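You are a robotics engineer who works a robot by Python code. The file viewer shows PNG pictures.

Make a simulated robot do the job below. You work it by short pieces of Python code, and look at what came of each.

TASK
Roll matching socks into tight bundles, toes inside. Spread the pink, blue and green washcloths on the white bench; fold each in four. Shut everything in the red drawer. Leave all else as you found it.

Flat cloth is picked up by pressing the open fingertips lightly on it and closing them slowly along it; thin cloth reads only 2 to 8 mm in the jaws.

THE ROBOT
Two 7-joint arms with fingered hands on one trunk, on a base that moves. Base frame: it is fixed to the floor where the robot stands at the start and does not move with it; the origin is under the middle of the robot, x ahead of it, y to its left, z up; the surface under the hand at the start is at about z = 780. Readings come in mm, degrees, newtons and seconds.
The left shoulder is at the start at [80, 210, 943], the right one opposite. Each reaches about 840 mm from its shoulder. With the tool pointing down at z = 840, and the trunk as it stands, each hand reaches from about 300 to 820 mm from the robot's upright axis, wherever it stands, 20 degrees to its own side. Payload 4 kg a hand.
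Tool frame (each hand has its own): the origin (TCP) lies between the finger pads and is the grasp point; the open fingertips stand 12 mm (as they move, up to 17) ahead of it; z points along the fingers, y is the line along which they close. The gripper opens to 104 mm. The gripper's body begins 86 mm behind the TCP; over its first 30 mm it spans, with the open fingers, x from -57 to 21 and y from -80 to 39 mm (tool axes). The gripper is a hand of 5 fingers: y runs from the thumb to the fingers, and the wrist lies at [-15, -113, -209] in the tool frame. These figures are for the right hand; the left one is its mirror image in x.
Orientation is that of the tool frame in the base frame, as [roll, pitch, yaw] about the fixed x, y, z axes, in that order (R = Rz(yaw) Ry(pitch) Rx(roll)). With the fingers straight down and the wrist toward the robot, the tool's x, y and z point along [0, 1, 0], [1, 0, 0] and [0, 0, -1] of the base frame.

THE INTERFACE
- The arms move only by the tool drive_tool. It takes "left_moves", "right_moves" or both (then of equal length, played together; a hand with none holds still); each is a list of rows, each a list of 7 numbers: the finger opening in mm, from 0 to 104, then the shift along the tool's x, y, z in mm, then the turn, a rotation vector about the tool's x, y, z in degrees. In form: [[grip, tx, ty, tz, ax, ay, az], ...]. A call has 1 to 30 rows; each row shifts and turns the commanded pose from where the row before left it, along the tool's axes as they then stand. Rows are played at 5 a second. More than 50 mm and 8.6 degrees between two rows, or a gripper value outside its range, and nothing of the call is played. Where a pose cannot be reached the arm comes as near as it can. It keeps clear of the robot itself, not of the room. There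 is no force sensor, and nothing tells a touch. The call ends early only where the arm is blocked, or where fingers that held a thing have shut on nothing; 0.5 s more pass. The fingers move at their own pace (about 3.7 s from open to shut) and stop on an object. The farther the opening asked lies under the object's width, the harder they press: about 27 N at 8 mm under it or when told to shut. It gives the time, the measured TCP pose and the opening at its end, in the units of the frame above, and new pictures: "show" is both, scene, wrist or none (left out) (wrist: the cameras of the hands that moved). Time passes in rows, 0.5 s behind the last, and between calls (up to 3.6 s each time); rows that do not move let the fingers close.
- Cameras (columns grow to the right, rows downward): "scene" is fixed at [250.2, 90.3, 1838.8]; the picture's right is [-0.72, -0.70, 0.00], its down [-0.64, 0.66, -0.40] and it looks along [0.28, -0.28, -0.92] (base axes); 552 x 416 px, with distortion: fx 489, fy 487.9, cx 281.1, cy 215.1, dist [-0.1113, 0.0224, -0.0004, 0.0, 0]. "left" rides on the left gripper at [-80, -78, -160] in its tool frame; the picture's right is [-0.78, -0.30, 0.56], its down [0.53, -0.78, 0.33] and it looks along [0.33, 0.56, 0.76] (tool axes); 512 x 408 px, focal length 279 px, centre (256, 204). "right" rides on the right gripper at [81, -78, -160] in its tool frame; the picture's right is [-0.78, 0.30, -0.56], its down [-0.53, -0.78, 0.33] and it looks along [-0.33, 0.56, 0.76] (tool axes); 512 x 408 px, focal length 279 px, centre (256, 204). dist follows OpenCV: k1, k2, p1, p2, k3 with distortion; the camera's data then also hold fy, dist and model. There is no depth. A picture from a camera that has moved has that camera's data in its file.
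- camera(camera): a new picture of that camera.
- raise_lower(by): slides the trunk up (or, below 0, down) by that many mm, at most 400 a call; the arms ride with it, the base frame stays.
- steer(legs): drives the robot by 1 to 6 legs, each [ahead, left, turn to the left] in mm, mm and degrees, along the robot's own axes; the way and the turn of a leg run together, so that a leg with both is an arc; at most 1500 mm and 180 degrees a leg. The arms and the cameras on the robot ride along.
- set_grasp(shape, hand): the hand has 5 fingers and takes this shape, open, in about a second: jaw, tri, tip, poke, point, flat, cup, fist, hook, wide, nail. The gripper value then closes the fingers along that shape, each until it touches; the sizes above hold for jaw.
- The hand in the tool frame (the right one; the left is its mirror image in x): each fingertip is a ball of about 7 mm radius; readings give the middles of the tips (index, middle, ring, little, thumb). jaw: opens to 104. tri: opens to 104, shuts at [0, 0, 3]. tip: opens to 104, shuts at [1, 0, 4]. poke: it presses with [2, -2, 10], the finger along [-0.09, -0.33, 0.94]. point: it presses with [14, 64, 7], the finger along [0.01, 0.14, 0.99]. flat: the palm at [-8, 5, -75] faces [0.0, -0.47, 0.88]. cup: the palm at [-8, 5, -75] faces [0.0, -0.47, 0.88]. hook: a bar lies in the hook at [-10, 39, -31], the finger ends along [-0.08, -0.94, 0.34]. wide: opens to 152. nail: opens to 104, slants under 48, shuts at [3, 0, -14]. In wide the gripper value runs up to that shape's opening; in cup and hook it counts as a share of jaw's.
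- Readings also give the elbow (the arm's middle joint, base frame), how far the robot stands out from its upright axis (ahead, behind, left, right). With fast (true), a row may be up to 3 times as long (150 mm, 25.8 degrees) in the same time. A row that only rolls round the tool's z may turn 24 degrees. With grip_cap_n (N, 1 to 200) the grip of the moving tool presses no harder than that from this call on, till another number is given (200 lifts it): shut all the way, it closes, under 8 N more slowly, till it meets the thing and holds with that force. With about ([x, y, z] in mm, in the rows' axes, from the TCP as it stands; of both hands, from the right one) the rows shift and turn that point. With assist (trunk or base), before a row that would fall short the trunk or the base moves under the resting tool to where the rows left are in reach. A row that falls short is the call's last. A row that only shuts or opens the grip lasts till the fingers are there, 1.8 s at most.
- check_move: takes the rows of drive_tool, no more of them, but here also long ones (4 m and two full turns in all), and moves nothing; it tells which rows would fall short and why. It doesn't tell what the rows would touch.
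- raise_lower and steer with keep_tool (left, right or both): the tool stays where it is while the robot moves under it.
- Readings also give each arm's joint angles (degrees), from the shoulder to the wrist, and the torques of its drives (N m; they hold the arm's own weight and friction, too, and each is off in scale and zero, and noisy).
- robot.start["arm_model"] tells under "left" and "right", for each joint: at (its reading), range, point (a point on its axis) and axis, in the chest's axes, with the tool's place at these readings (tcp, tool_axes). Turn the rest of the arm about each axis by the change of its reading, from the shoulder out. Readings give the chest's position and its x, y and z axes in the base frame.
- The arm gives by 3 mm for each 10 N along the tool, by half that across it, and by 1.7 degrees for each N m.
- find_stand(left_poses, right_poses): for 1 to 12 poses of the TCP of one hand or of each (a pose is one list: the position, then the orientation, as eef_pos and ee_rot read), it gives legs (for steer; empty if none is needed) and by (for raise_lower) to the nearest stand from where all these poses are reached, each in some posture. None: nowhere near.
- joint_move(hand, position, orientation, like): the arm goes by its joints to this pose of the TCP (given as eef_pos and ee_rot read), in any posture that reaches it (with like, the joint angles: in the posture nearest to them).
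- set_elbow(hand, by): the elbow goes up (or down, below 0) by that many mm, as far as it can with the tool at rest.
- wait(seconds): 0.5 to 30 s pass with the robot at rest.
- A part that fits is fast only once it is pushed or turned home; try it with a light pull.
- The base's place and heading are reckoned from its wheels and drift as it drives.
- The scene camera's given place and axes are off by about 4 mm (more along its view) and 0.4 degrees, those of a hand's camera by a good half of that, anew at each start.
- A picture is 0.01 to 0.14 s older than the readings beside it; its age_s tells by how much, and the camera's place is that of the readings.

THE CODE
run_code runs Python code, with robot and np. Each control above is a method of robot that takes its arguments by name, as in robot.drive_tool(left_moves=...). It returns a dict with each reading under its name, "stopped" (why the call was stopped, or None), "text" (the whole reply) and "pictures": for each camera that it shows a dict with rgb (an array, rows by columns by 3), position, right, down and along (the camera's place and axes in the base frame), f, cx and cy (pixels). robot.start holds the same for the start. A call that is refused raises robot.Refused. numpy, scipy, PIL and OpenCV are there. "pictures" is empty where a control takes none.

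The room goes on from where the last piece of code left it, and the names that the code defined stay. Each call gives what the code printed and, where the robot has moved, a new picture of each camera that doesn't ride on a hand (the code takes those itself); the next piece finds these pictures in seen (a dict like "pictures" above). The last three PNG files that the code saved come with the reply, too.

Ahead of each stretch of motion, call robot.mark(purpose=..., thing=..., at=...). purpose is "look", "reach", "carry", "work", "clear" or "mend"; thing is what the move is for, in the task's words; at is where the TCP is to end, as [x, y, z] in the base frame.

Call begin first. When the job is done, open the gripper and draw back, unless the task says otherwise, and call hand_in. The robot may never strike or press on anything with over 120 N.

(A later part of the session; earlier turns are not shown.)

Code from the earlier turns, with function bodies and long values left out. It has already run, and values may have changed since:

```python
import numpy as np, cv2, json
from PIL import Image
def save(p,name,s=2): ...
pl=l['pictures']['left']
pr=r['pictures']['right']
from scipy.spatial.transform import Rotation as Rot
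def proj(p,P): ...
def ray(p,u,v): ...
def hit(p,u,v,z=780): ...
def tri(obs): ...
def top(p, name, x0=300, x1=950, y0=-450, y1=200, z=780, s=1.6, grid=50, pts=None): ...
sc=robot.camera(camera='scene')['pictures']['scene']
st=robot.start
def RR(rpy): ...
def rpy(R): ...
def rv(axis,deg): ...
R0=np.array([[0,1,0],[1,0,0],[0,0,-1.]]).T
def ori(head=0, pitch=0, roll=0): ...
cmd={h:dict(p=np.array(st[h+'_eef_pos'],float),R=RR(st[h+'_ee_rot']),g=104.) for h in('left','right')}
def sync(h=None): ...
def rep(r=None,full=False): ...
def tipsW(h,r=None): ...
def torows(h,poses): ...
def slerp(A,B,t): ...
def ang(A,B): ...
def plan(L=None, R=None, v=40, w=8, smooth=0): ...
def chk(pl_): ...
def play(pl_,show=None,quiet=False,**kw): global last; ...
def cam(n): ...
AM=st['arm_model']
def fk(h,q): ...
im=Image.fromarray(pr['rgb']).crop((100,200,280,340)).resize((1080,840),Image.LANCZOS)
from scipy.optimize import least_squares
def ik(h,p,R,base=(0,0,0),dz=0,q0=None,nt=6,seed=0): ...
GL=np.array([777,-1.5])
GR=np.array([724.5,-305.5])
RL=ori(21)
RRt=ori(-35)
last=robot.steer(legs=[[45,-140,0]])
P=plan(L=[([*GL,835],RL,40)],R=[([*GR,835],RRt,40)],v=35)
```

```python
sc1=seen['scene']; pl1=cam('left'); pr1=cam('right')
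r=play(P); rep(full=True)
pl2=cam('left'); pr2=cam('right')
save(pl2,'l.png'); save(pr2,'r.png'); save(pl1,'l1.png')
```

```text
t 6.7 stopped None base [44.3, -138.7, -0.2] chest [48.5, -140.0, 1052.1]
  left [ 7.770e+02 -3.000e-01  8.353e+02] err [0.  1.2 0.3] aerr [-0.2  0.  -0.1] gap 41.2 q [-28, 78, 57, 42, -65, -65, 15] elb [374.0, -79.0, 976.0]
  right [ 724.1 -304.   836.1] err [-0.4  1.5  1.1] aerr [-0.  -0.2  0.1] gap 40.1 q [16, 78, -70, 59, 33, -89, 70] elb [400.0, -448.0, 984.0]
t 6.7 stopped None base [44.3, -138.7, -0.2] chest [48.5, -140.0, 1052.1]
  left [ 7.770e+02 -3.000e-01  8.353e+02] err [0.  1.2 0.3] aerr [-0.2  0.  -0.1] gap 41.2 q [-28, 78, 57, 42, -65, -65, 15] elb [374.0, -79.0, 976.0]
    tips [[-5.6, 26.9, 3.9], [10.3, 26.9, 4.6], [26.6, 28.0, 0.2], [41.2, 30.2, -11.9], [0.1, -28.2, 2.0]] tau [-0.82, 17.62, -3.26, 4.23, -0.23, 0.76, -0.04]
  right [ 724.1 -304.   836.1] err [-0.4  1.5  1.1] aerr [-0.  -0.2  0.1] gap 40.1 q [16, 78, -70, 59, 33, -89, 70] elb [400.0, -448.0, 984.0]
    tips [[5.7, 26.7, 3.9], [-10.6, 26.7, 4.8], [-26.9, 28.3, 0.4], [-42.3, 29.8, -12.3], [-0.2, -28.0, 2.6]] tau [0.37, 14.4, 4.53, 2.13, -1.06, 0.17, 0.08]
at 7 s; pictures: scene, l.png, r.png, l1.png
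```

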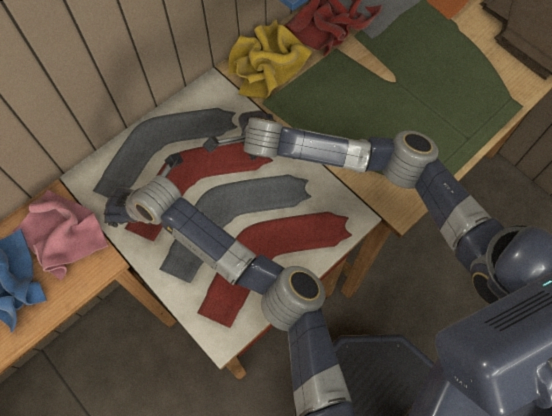

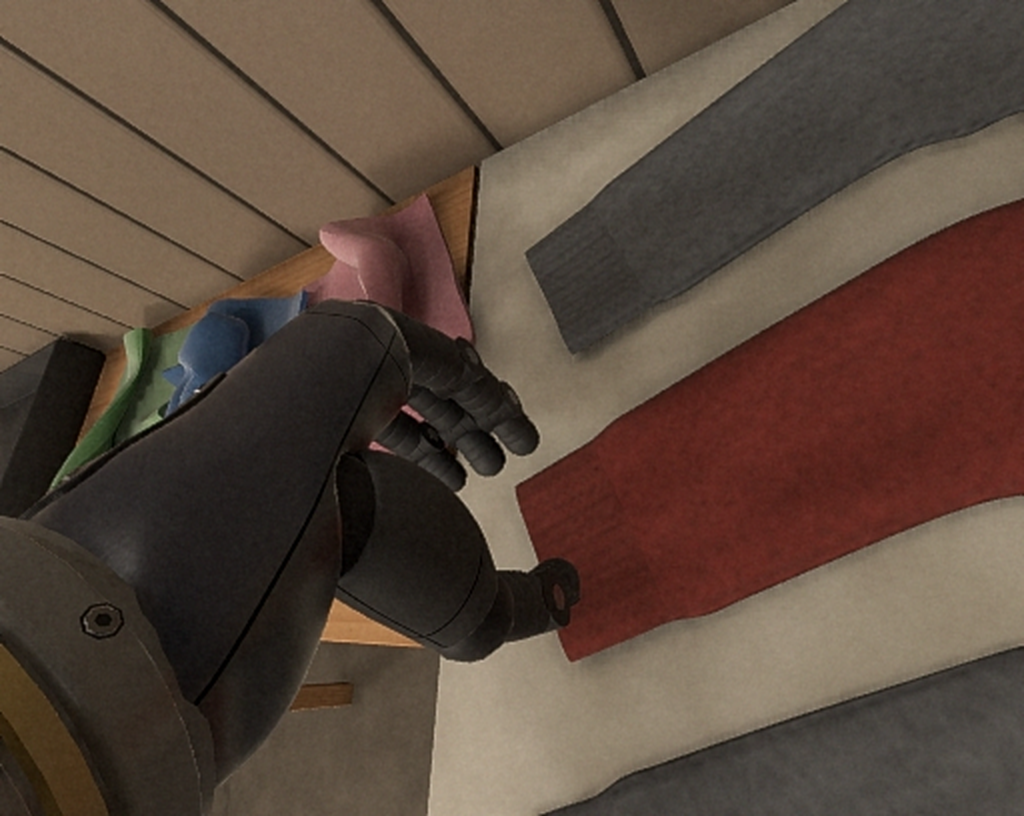

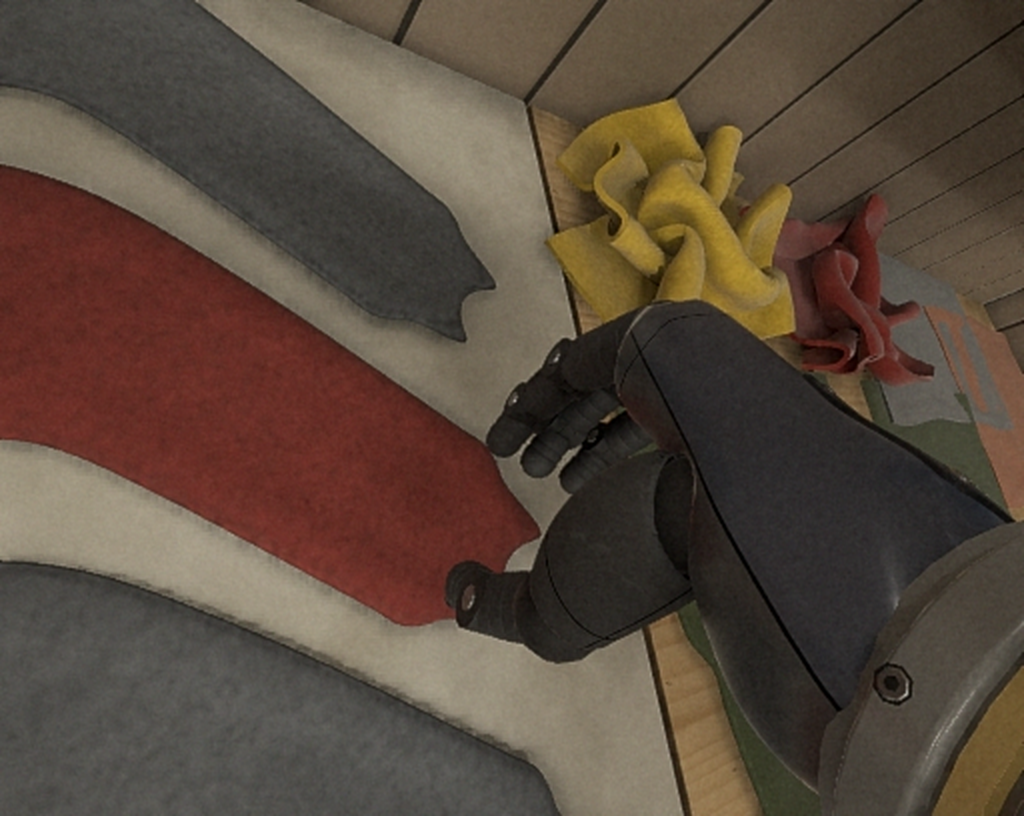

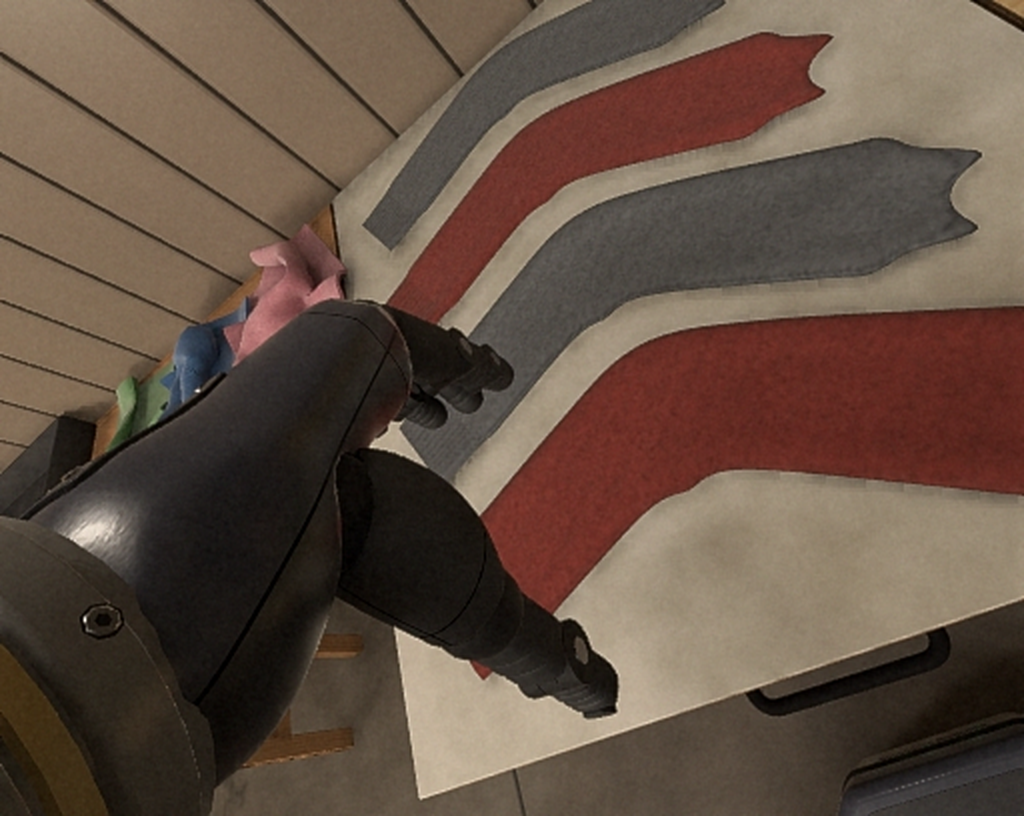

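```python
def T2(*obs):
    X,e=tri([(p,u/2-.25,v/2-.25) for p,u,v in obs]); return np.round(X,1),e
print('cuff3 far',T2((pl,391,101),(pl2,516,486)))
print('cuff3 near',T2((pl,437,122),(pl2,572,660)))
print('cuff4 far',T2((pl,370,27),(pl2,526,254),(pl1,363,227)))
print('cuff4 near',T2((pl,405,36),(pl2,574,353),(pl1,390,250)))
print('toe3 far',T2((pr,607,229),(pr2,539,536),(pl1,833,37)))
print('toe4 far',T2((pr,645,137),(pr2,495,287)))
print('toe4 near',T2((pr,612,138),(pr2,465,342)))
print('toe2 near',T2((pr,495,386),(pl1,977,229)))
print('handle L corner',T2((pl,950,497),(pl1,770,709)))
print('handle L root',T2((pl,903,450),(pl1,752,692)))
np.set_printoptions(suppress=True,linewidth=200,precision=1)
top(pl2,'a.png',x0=650,x1=1000,y0=-250,y1=100,z=782,s=2.5,pts=[t for t in tipsW('left')])
top(pr2,'b.png',x0=620,x1=970,y0=-450,y1=-100,z=782,s=2.5,pts=[t for t in tipsW('right')])
```

```text
cuff3 far (array([805.4,  37.1, 782.2]), [[-0.6, 0.0], [0.9, 0.1]])
cuff3 near (array([730.7,   9.8, 783.6]), [[-0.8, 0.2], [1.5, 0.2]])
cuff4 far (array([938.3,  30.7, 781.4]), [[-0.2, 0.2], [0.7, 0.3], [-0.2, -0.3]])
cuff4 near (array([866.4,   3.6, 783.2]), [[-0.3, -0.3], [0.2, -0.3], [0.2, 0.4]])
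toe3 far (array([ 717.5, -360.7,  780.6]), [[0.4, 0.4], [0.5, -0.1], [-0.9, 0.9]])
toe4 far (array([ 851.6, -366. ,  780.8]), [[0.1, -0.0], [-0.2, 0.0]])
toe4 near (array([ 817.6, -340.2,  778.7]), [[0.6, 0.0], [-0.9, 0.3]])
toe2 near (array([ 547. , -326.6,  783.9]), [[0.1, 0.0], [-0.1, 0.1]])
handle L corner (array([ 396.3, -101.2,  675.4]), [[2.9, 1.7], [-1.6, -1.6]])
handle L root (array([412.2, -98.4, 699.2]), [[10.3, 4.6], [-6.1, -4.7]])
at 7 s; pictures: a.png, b.png
```

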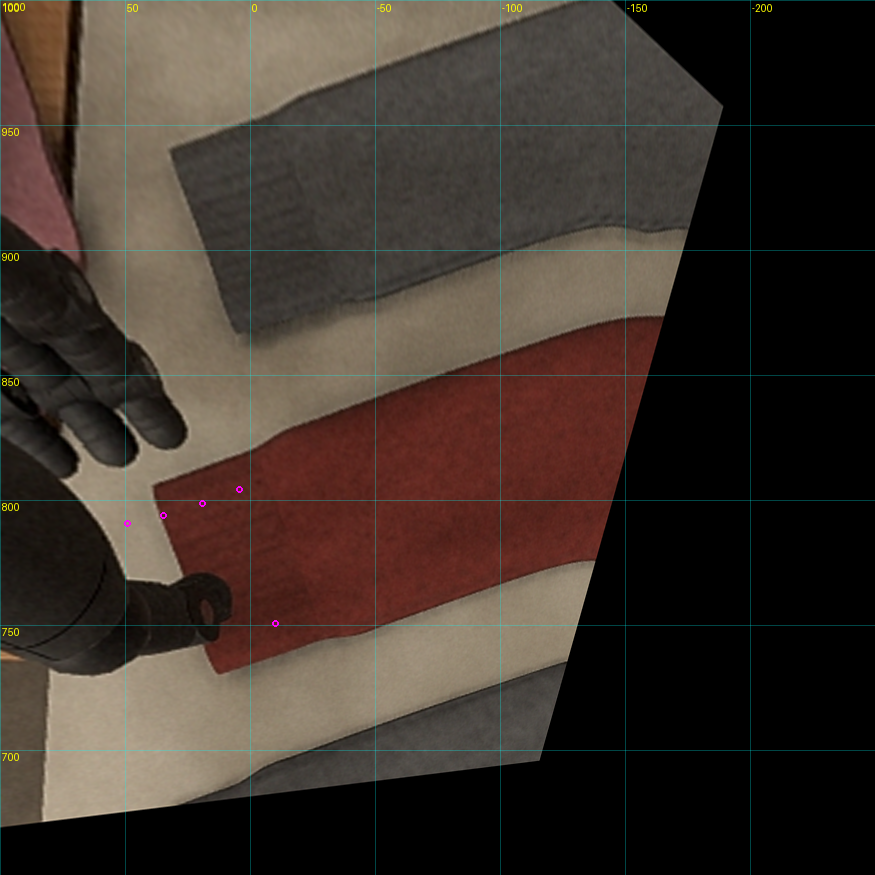

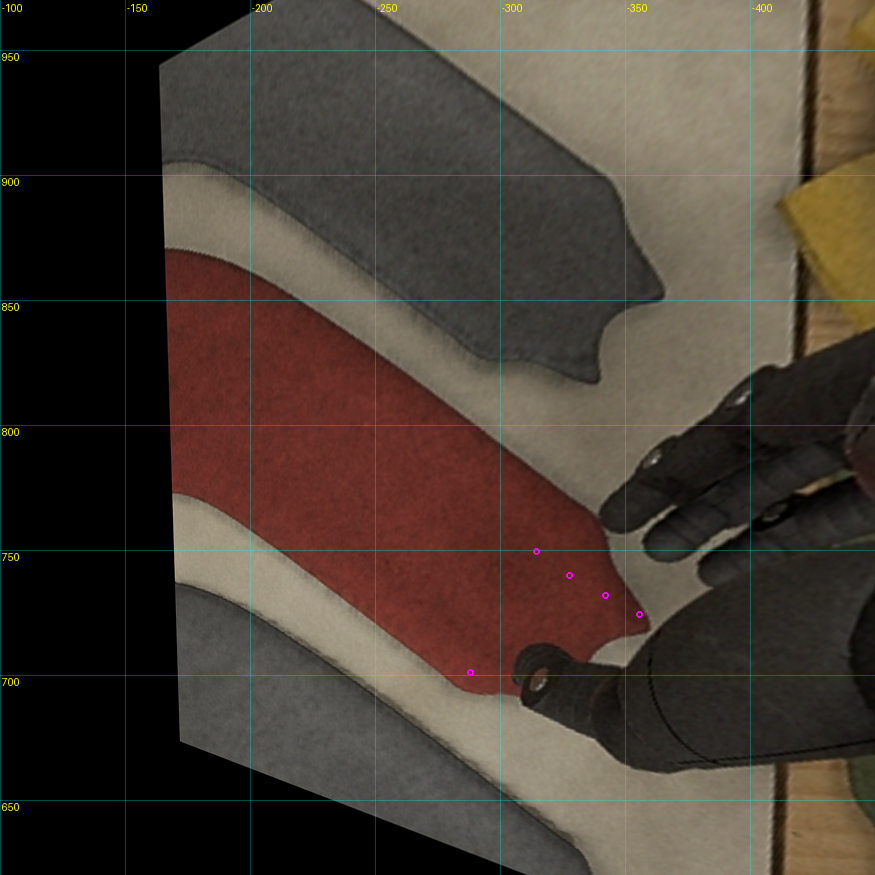

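```python
GL=np.array([771,-4.]); GR=np.array([725,-304.]); RL=ori(21,2); RRt=ori(-35,2)
robot.mark(purpose='reach',thing='far red sock',at=[771,-4,791])
P=plan(L=[([*GL,799],RL,40,2),([*GL,791],RL,40,2)],R=[([*GR,799],RRt,40,2),([*GR,791],RRt,40,2)])
r=play(P,quiet=True); rep(full=True)
print(tipsW('left')); print(tipsW('right'))
def crop(p,name,box=(176,150,376,350),s=4,gam=0.75):
    im=Image.fromarray(np.clip((p['rgb']/255.)**gam*255,0,255).astype(np.uint8)).crop(box); im=im.resize((int(im.width*s),int(im.height*s)),Image.LANCZOS)
    if name: im.save(name)
    return im
def both(name='w.png',s=1.7,gam=0.75):
    global pl,pr
    pl=cam('left'); pr=cam('right')
    a=crop(pl,None,(0,0,512,408),s,gam); b=crop(pr,None,(0,0,512,408),s,gam)
    im=Image.new('RGB',(a.width*2,a.height)); im.paste(a,(0,0)); im.paste(b,(a.width,0)); im.save(name)
pl0,pr0=pl,pr
both()
```

```text
t 7.9 stopped None base [44.3, -138.7, -0.2] chest [47.8, -139.9, 1052.9]
  left [771.1  -3.2 793.1] err [0.1 0.8 2.1] aerr [-0.1  0.1 -0.1] gap 41.3 q [-30, 72, 59, 46, -64, -60, 16] elb [359.0, -86.0, 949.0]
    tips [[-5.6, 26.9, 3.9], [10.3, 26.9, 4.6], [26.6, 28.0, 0.2], [41.2, 30.2, -11.9], [-0.3, -27.9, 1.4]] tau [-0.02, 15.73, -3.29, 3.28, -0.28, 0.41, -0.01]
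  right [ 724.4 -302.1  793.6] err [-0.6  1.9  2.6] aerr [ 0.2 -0.2  0.2] gap 40.2 q [16, 73, -72, 59, 29, -84, 74] elb [393.0, -447.0, 961.0]
    tips [[5.7, 26.7, 3.9], [-10.6, 26.7, 4.8], [-26.9, 28.3, 0.4], [-42.5, 28.7, -11.5], [-0.2, -28.0, 2.6]] tau [0.0, 13.3, 3.91, 1.4, -0.81, 0.04, -0.04]
[[798.3   1.2 790.1]
 [792.7  16.1 789.4]
 [787.8  31.6 793.8]
 [784.2  45.9 805.9]
 [745.2 -13.4 790.8]]
[[ 749.7 -312.7  790.7]
 [ 740.4 -326.1  789.7]
 [ 732.3 -340.3  794. ]
 [ 723.3 -353.2  805.9]
 [ 701.4 -286.3  790. ]]
at 8 s; pictures: scene, w.png
```

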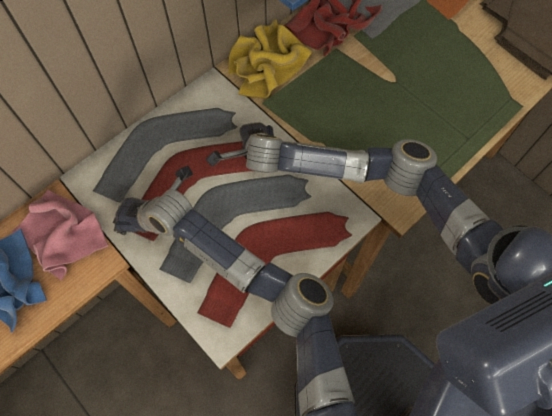

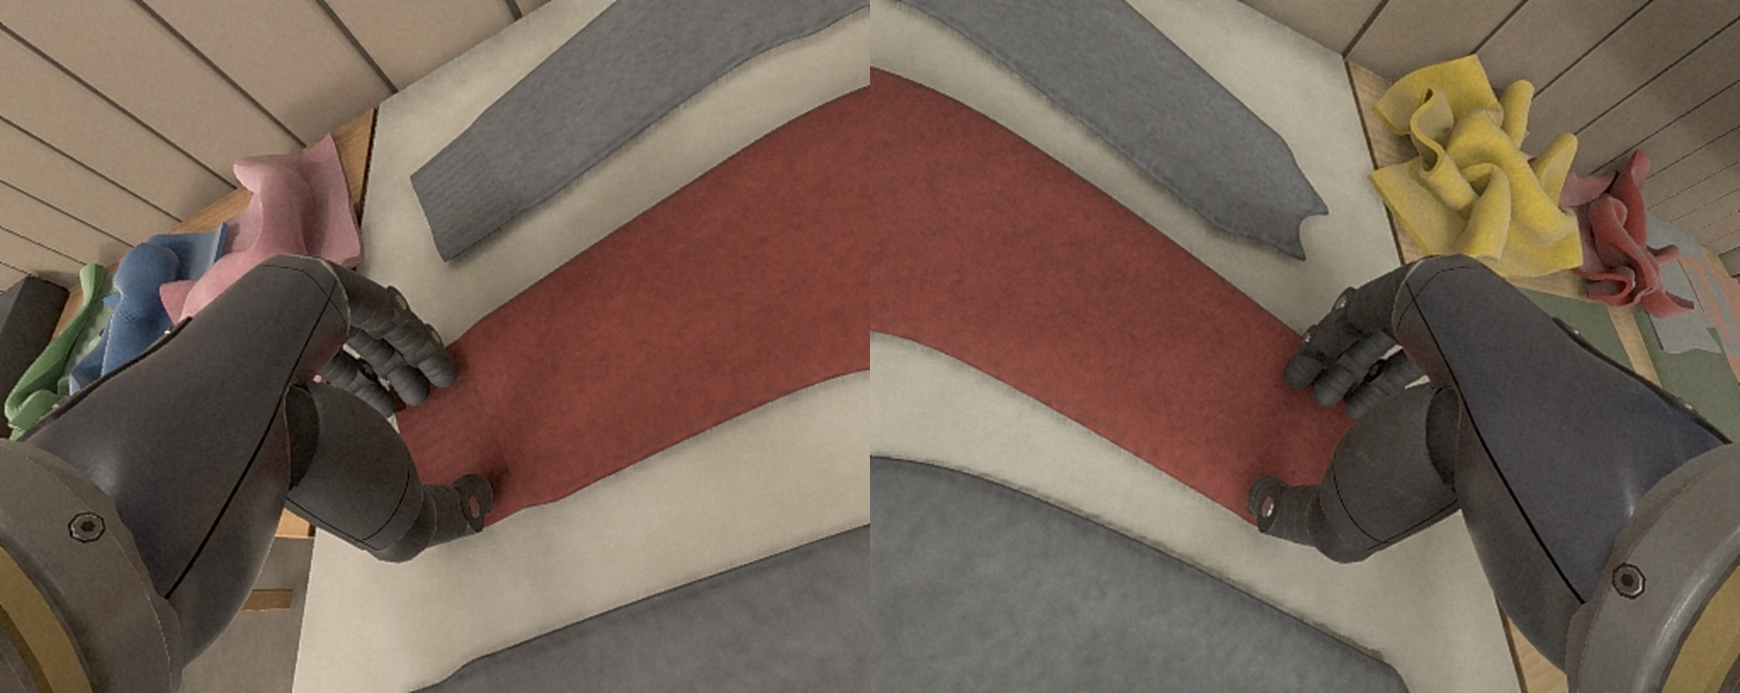

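```python
robot.mark(purpose='reach',thing='far red sock',at=[771,-4,792])
P=plan(L=[(None,None,0,10),(None,None,0,1)],R=[(None,None,0,10),(None,None,0,1)])
r=play(P,quiet=True); rep(full=True)
both()
```

```text
t 11.1 stopped None base [44.3, -138.7, -0.2] chest [47.9, -140.0, 1052.8]
  left [771.5  -3.  792.7] err [0.5 1.  1.7] aerr [-0.1 -0.  -0.1] gap 6.6 q [-30, 72, 59, 46, -64, -60, 16] elb [359.0, -86.0, 949.0]
    tips [[-4.7, 13.5, 4.3], [11.2, 9.6, 3.7], [27.4, 7.0, -0.2], [42.2, 9.2, -12.4], [-1.6, -0.9, 0.4]] tau [-0.15, 15.58, -3.11, 3.66, -0.24, 0.45, -0.03]
  right [ 724.8 -302.1  792.9] err [-0.2  1.9  1.9] aerr [ 0.2 -0.2  0.1] gap 6.5 q [16, 73, -72, 59, 29, -84, 74] elb [394.0, -447.0, 961.0]
    tips [[7.6, 12.6, 3.3], [-11.2, 9.2, 2.2], [-27.2, 7.4, -0.5], [-41.8, 9.0, -12.0], [2.6, 0.1, -1.2]] tau [-0.01, 14.09, 4.26, 1.92, -0.99, 0.13, 0.04]
at 11 s; pictures: scene, w.png
```

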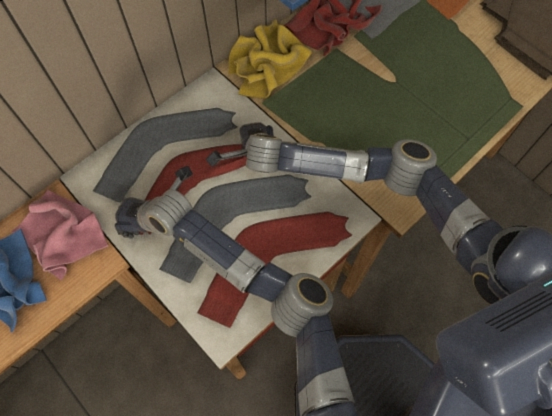

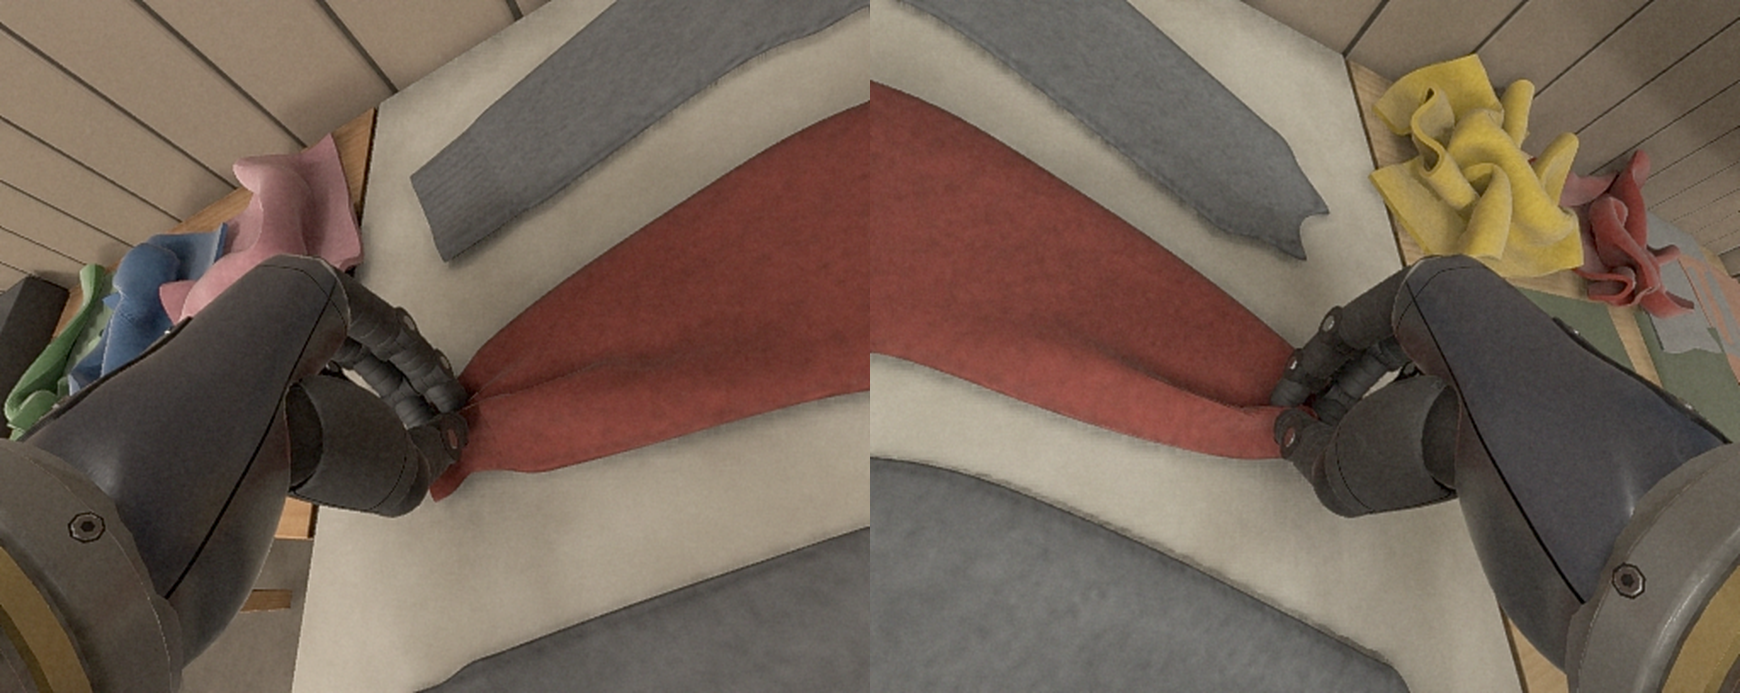

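```python
robot.mark(purpose='carry',thing='far red sock',at=[600,5,945])
def LR(d,z,RLx=None,RRx=None,g=None,n=1):
    return ([*(GL+d),z],RLx,g,n),([*(GR+d),z],RRx,g,n)
w=[LR([12,0],830),LR([25,0],885),LR([10,0],940),LR([-50,3],960),LR([-160,10],950)]
P=plan(L=[a for a,b in w],R=[b for a,b in w],v=28,smooth=1)
r=play(P,quiet=True); rep(full=True)
both(); sc=cam('scene'); crop(sc,'s.png',(60,60,420,360),3.5)
```

```text
t 15.2 stopped None base [44.3, -138.7, -0.2] chest [47.7, -140.3, 1052.6]
  left [610.    7.2 951.2] err [-1.   1.2  1.2] aerr [-0.   0.1 -0.1] gap 2.4 q [-51, 78, 54, 92, -70, -87, -9] elb [295.0, -167.0, 981.0]
    tips [[-6.6, 9.8, 4.0], [11.4, 10.2, 3.8], [26.5, 3.9, 0.5], [43.1, 6.0, -11.9], [0.1, 3.5, -0.3]] tau [-0.52, 13.52, -4.89, 2.0, -0.05, 0.86, -0.08]
  right [ 563.  -292.1  952.2] err [-2.   1.9  2.2] aerr [-0.1 -0.   0.1] gap 2.4 q [30, 97, -73, 98, 58, -112, 92] elb [374.0, -514.0, 1083.0]
    tips [[6.7, 8.9, 3.8], [-12.4, 12.3, 4.6], [-27.0, 3.8, -0.1], [-42.9, 4.7, -11.8], [-2.3, 5.0, -1.4]] tau [0.55, 11.22, 5.71, -0.4, -1.11, -0.09, 0.06]
at 16 s; pictures: scene, w.png, s.png
```

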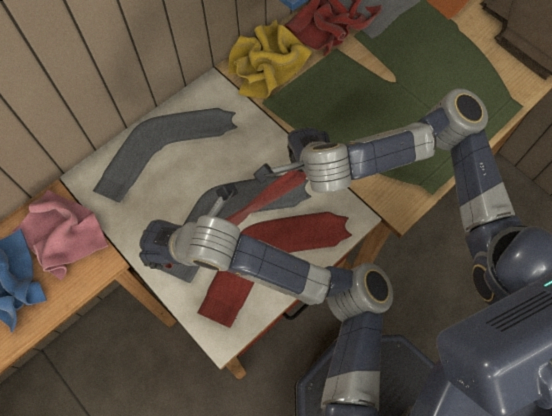

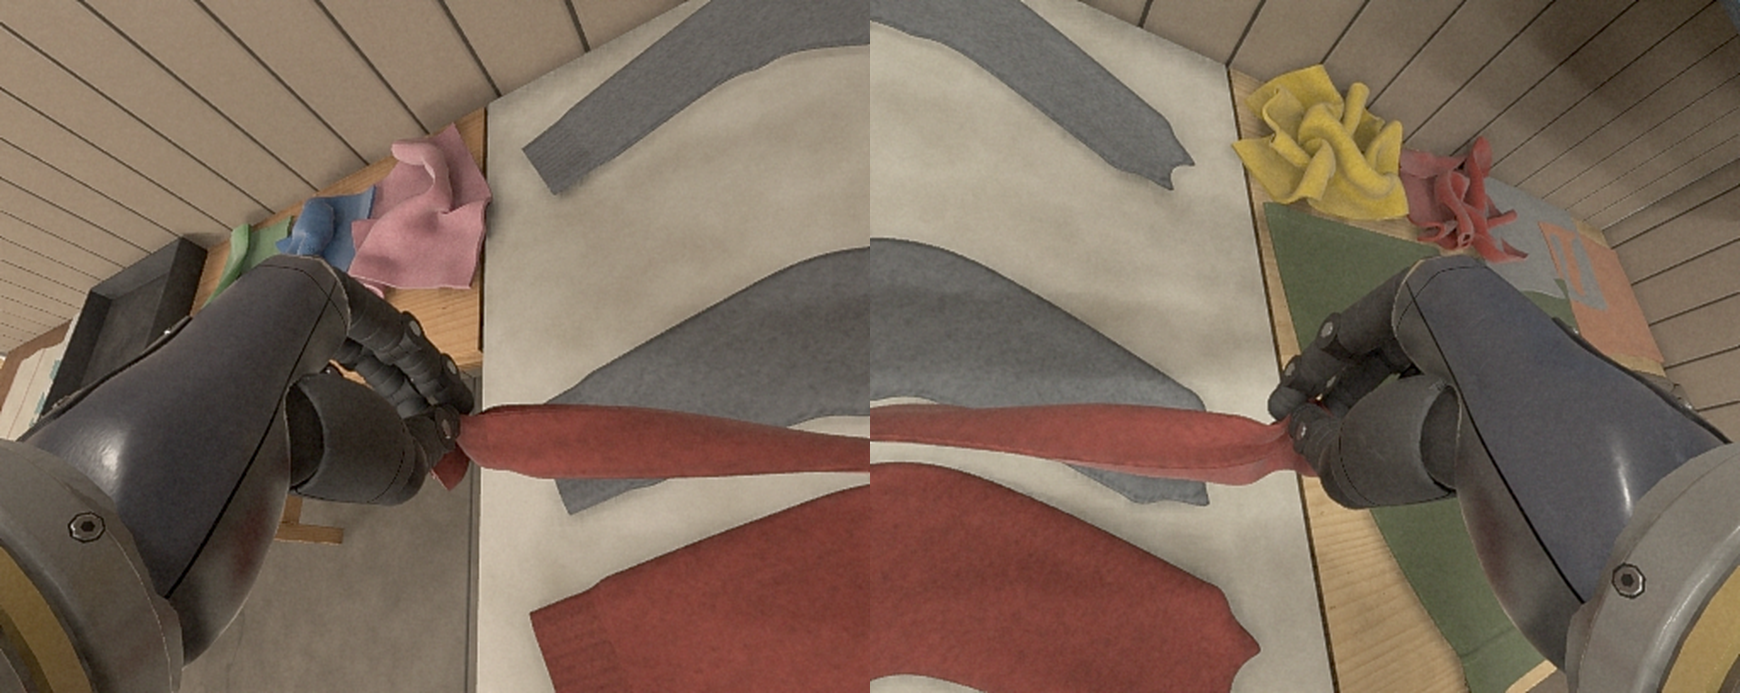

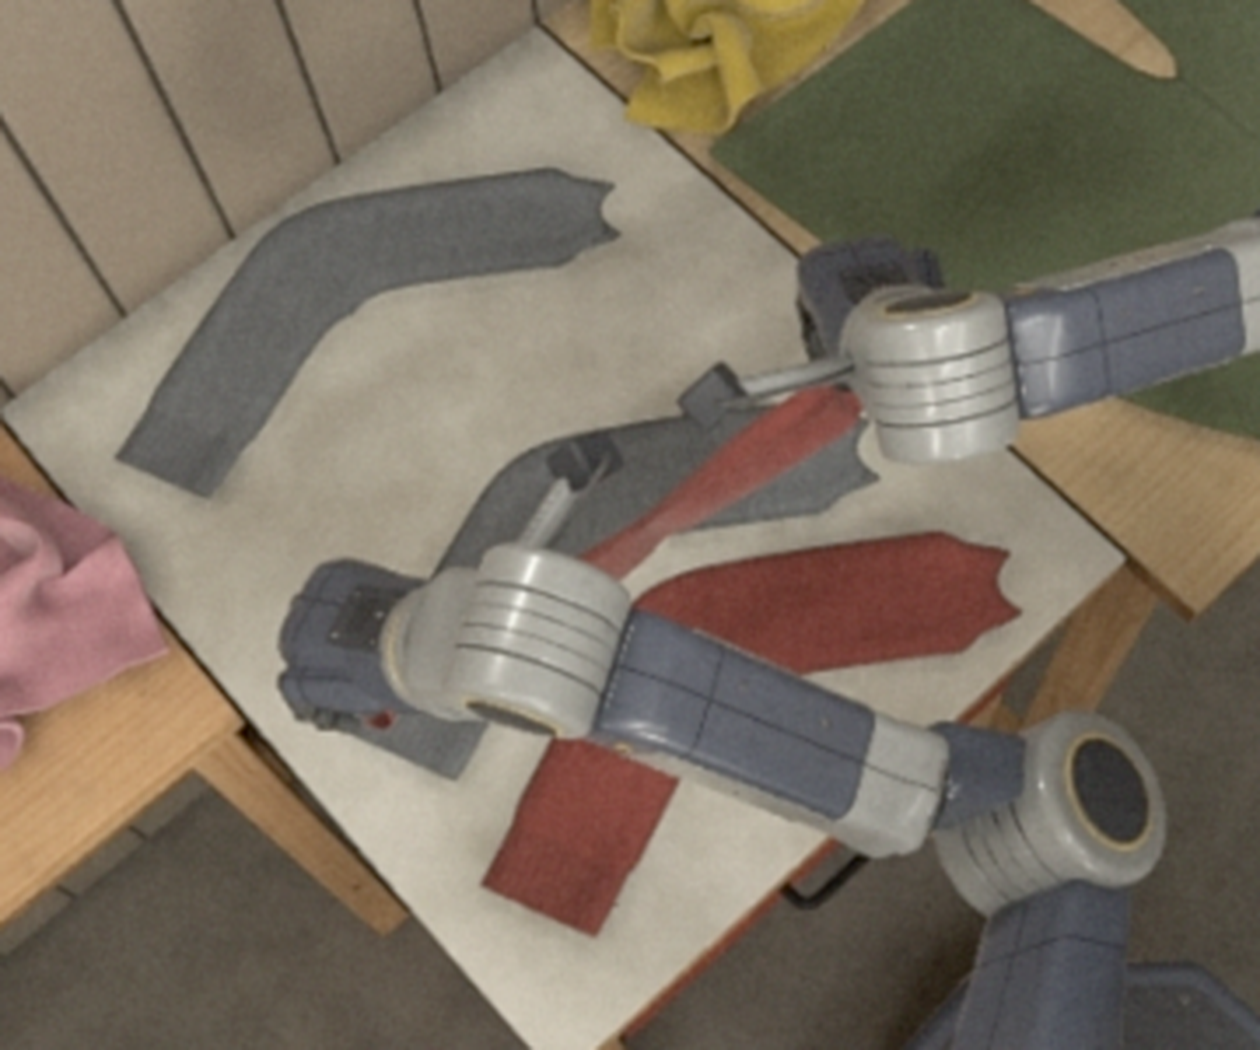

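```python
cmd['left']['p']+= [0,1.1,0.4]; cmd['right']['p']+=[-0.4,1.6,1.0]
GL=GL+[0,1.1]; GR=GR+[-.4,1.6]
robot.mark(purpose='carry',thing='far red sock',at=[501,10,796])
w=[LR([-174,12],917),LR([-200,12],895),LR([-230,12],862),LR([-255,12],828),LR([-268,12],807),LR([-270,12],797.5)]
P=plan(L=[a for a,b in w],R=[b for a,b in w],v=20,smooth=1)
r=play(P,quiet=True); rep(full=True)
both(); sc=cam('scene'); crop(sc,'s.png',(60,60,420,360),3.5)
```

```text
t 19.9 stopped None base [44.3, -138.7, -0.2] chest [46.6, -140.3, 1052.2]
  left [500.3   9.  797.3] err [-0.7 -0.1 -0.2] aerr [-0.1  0.1 -0.1] gap 2.2 q [-77, 49, 76, 118, -52, -79, -6] elb [157.0, -152.0, 853.0]
    tips [[-7.5, 10.2, 5.3], [11.4, 10.2, 3.8], [26.5, 3.9, 0.5], [43.1, 6.0, -11.9], [0.1, 3.5, -0.3]] tau [-0.4, 7.35, -3.43, 3.69, -0.02, 0.79, -0.04]
  right [ 453.9 -290.5  798.2] err [-0.7 -0.1  0.7] aerr [-0.1 -0.1  0.1] gap 2.4 q [32, 92, -104, 122, 53, -101, 126] elb [368.0, -525.0, 1069.0]
    tips [[6.7, 8.9, 3.8], [-12.4, 12.3, 4.6], [-27.0, 3.8, -0.1], [-42.9, 4.7, -11.8], [-2.3, 5.0, -1.4]] tau [-0.19, 8.52, 3.71, 0.4, -0.87, -0.32, 0.08]
at 21 s; pictures: scene, w.png, s.png
```

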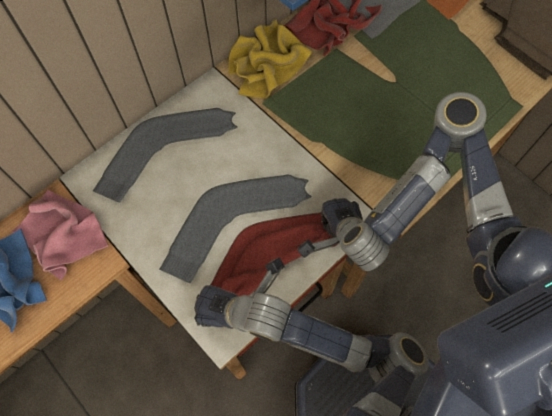

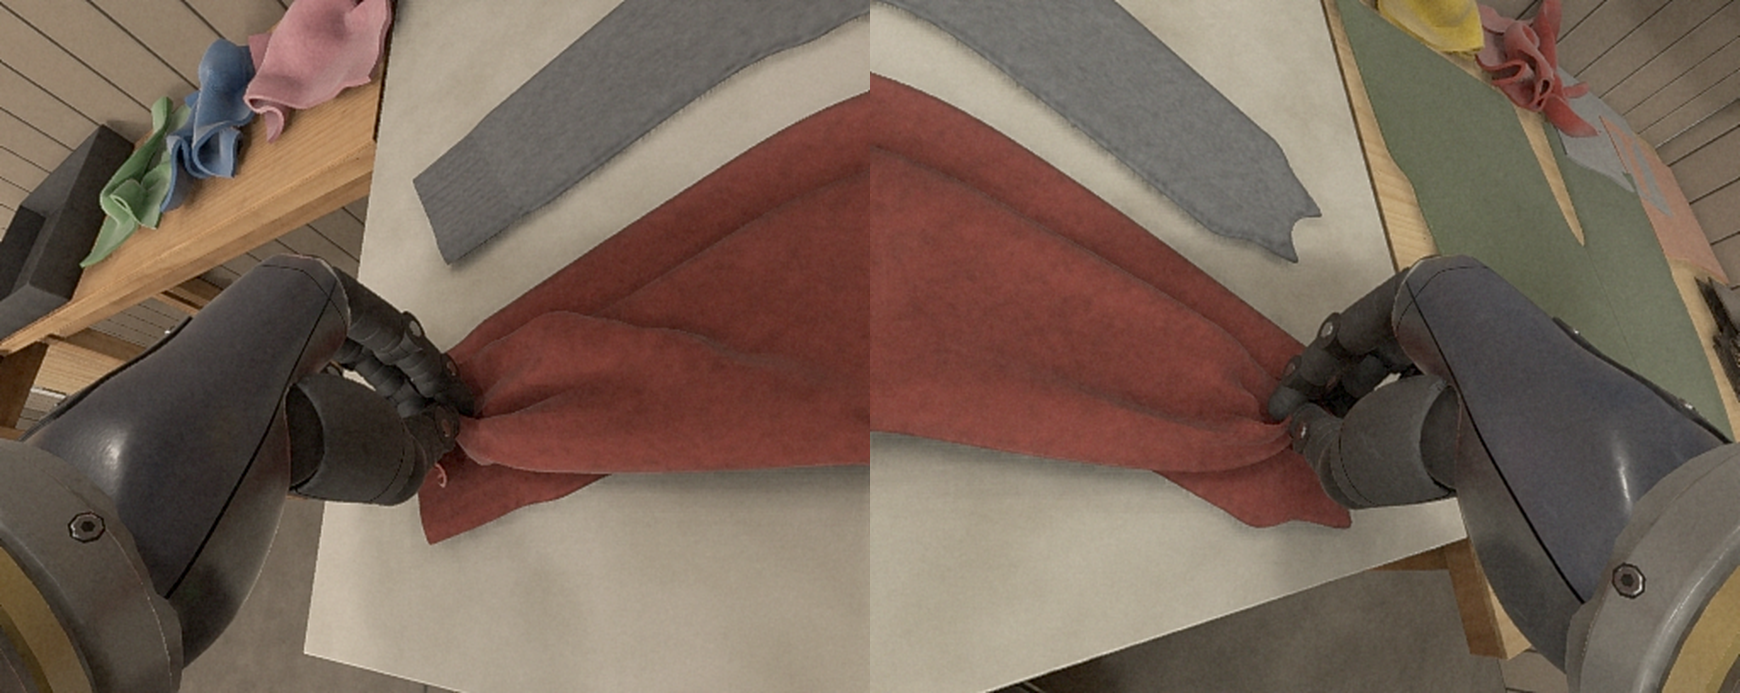

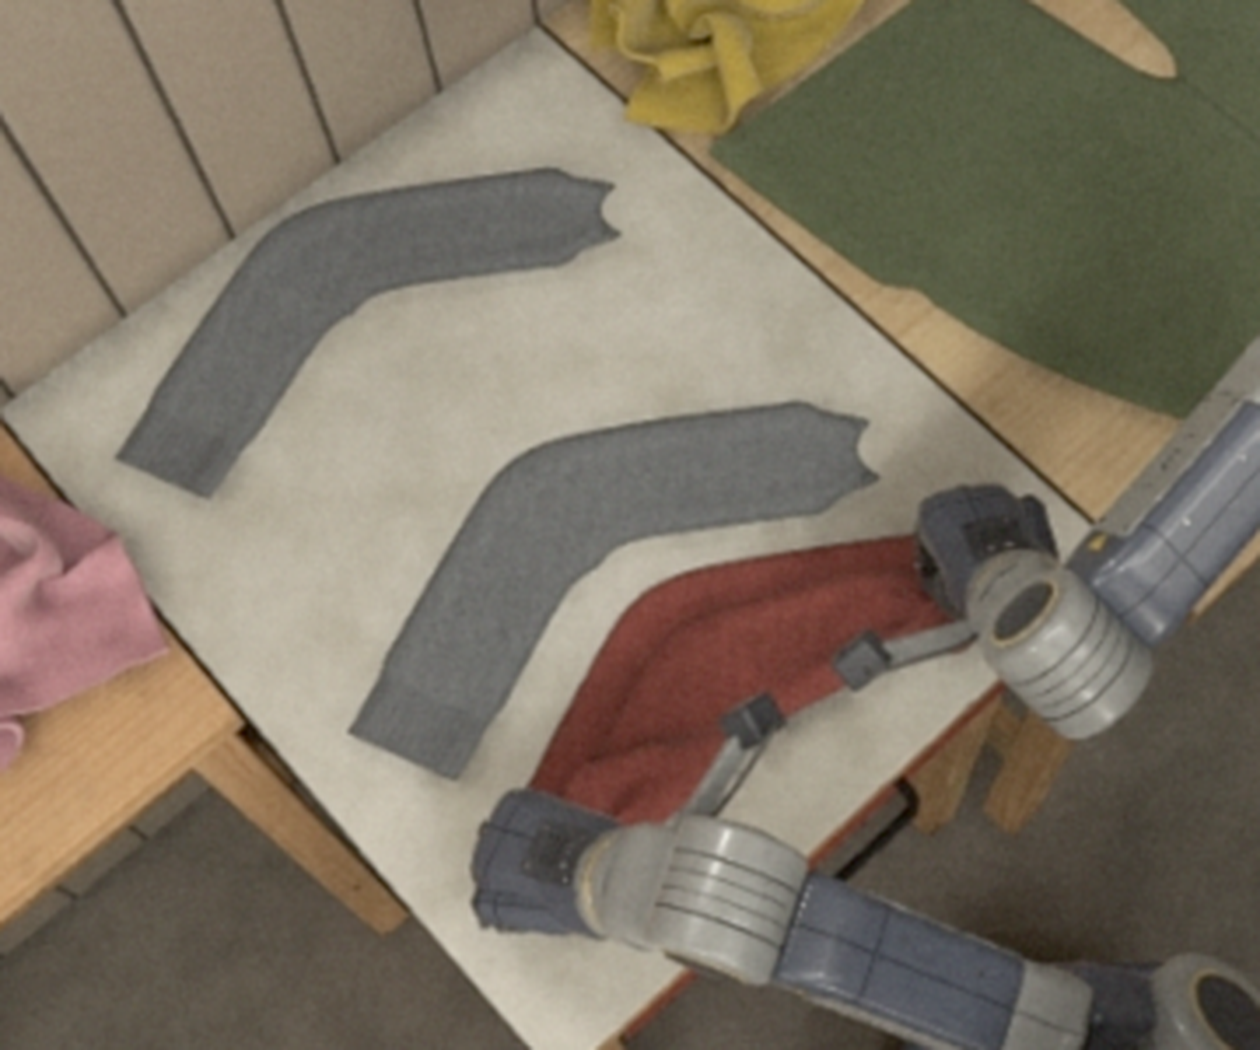

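```python
def tops(name,cams,box,z=783,s=2.5,gam=0.7,pts=None):
    ims=[]
    for p in cams:
        q=dict(p); q['rgb']=np.clip((p['rgb']/255.)**gam*255,0,255).astype(np.uint8)
        top(q,'tmp_.jpg',*box,z=z,s=s,pts=pts); ims.append(Image.open('tmp_.jpg').copy())
    im=Image.new('RGB',(sum(i.width for i in ims),ims[0].height)); x=0
    for i in ims: im.paste(i,(x,0)); x+=i.width
    im.save(name)
tops('a.png',[pl,pr],(380,680,-380,80),s=2)
```

```text
at 21 s; pictures: a.png
```

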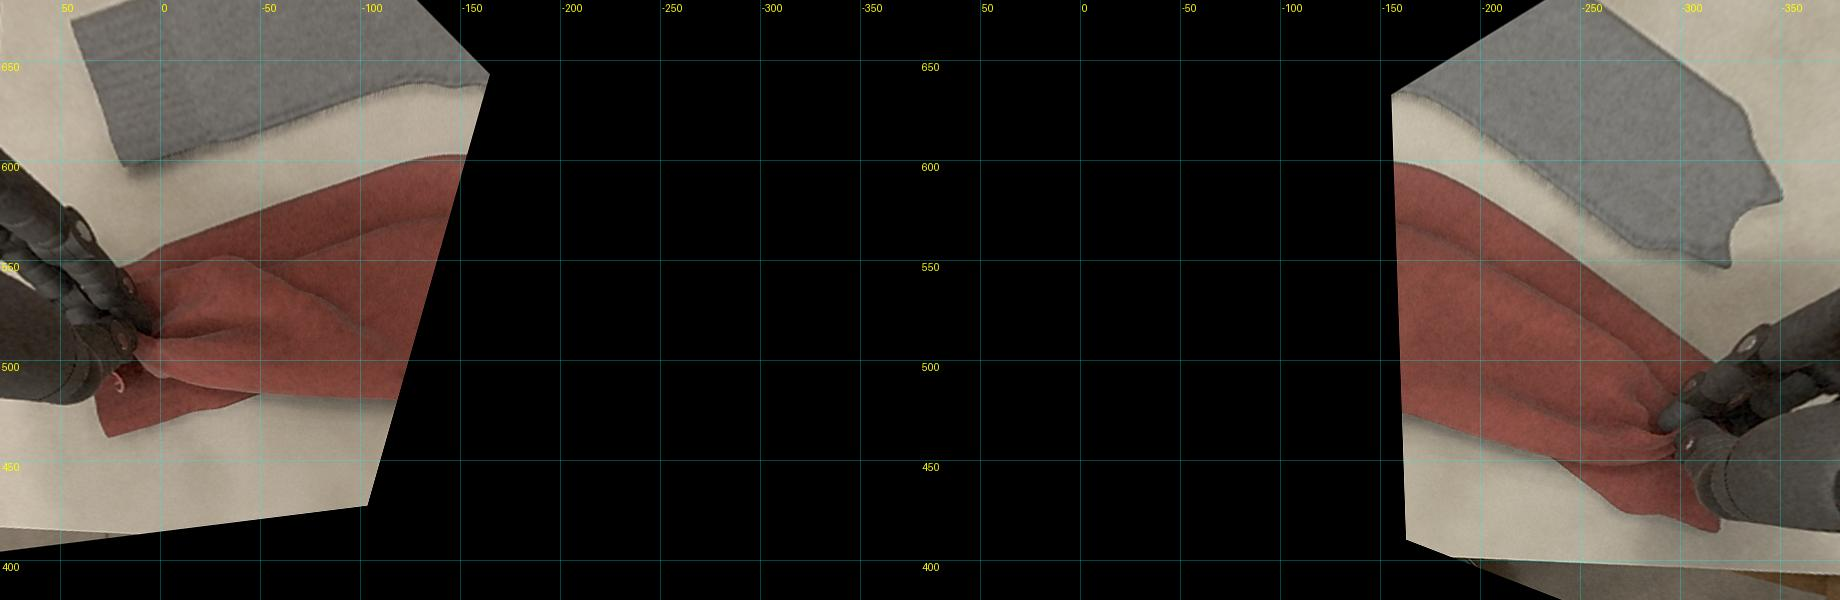

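```python
robot.mark(purpose='mend',thing='far red sock',at=[501,10,796])
w=[LR([-250,12],835),LR([-205,12],885),LR([-160,12],918),LR([-150,12],905),LR([-158,12],885),LR([-188,12],862),LR([-222,12],835),LR([-252,12],812),LR([-268,12],798)]
P=plan(L=[a for a,b in w],R=[b for a,b in w],v=22,smooth=1)
r=play(P,quiet=True); rep(full=True)
both(); tops('a.png',[pl,pr],(380,680,-380,80),s=2)
```

```text
t 25.0 stopped None base [44.3, -138.7, -0.2] chest [46.5, -140.1, 1052.7]
  left [501.4   9.5 797.7] err [-1.6  0.4 -0.3] aerr [-0.  -0.2  0. ] gap 2.2 q [-77, 49, 76, 118, -52, -79, -5] elb [156.0, -152.0, 853.0]
    tips [[-6.6, 8.9, 3.8], [11.6, 10.3, 2.3], [26.5, 3.9, 0.5], [43.1, 6.0, -11.9], [-0.1, 4.9, -2.1]] tau [0.19, 8.09, -3.87, 3.26, -0.17, 0.68, -0.06]
  right [ 456.3 -290.   798.6] err [-0.3  0.4  0.6] aerr [-0.  -0.2  0.1] gap 2.3 q [32, 92, -104, 122, 53, -100, 126] elb [368.0, -525.0, 1069.0]
    tips [[7.2, 10.6, 4.6], [-12.4, 12.3, 4.6], [-27.0, 3.8, -0.1], [-42.9, 4.7, -11.8], [-2.3, 5.0, -1.4]] tau [-0.13, 9.28, 4.32, 0.18, -0.6, -0.37, 0.0]
at 25 s; pictures: scene, w.png, a.png
```

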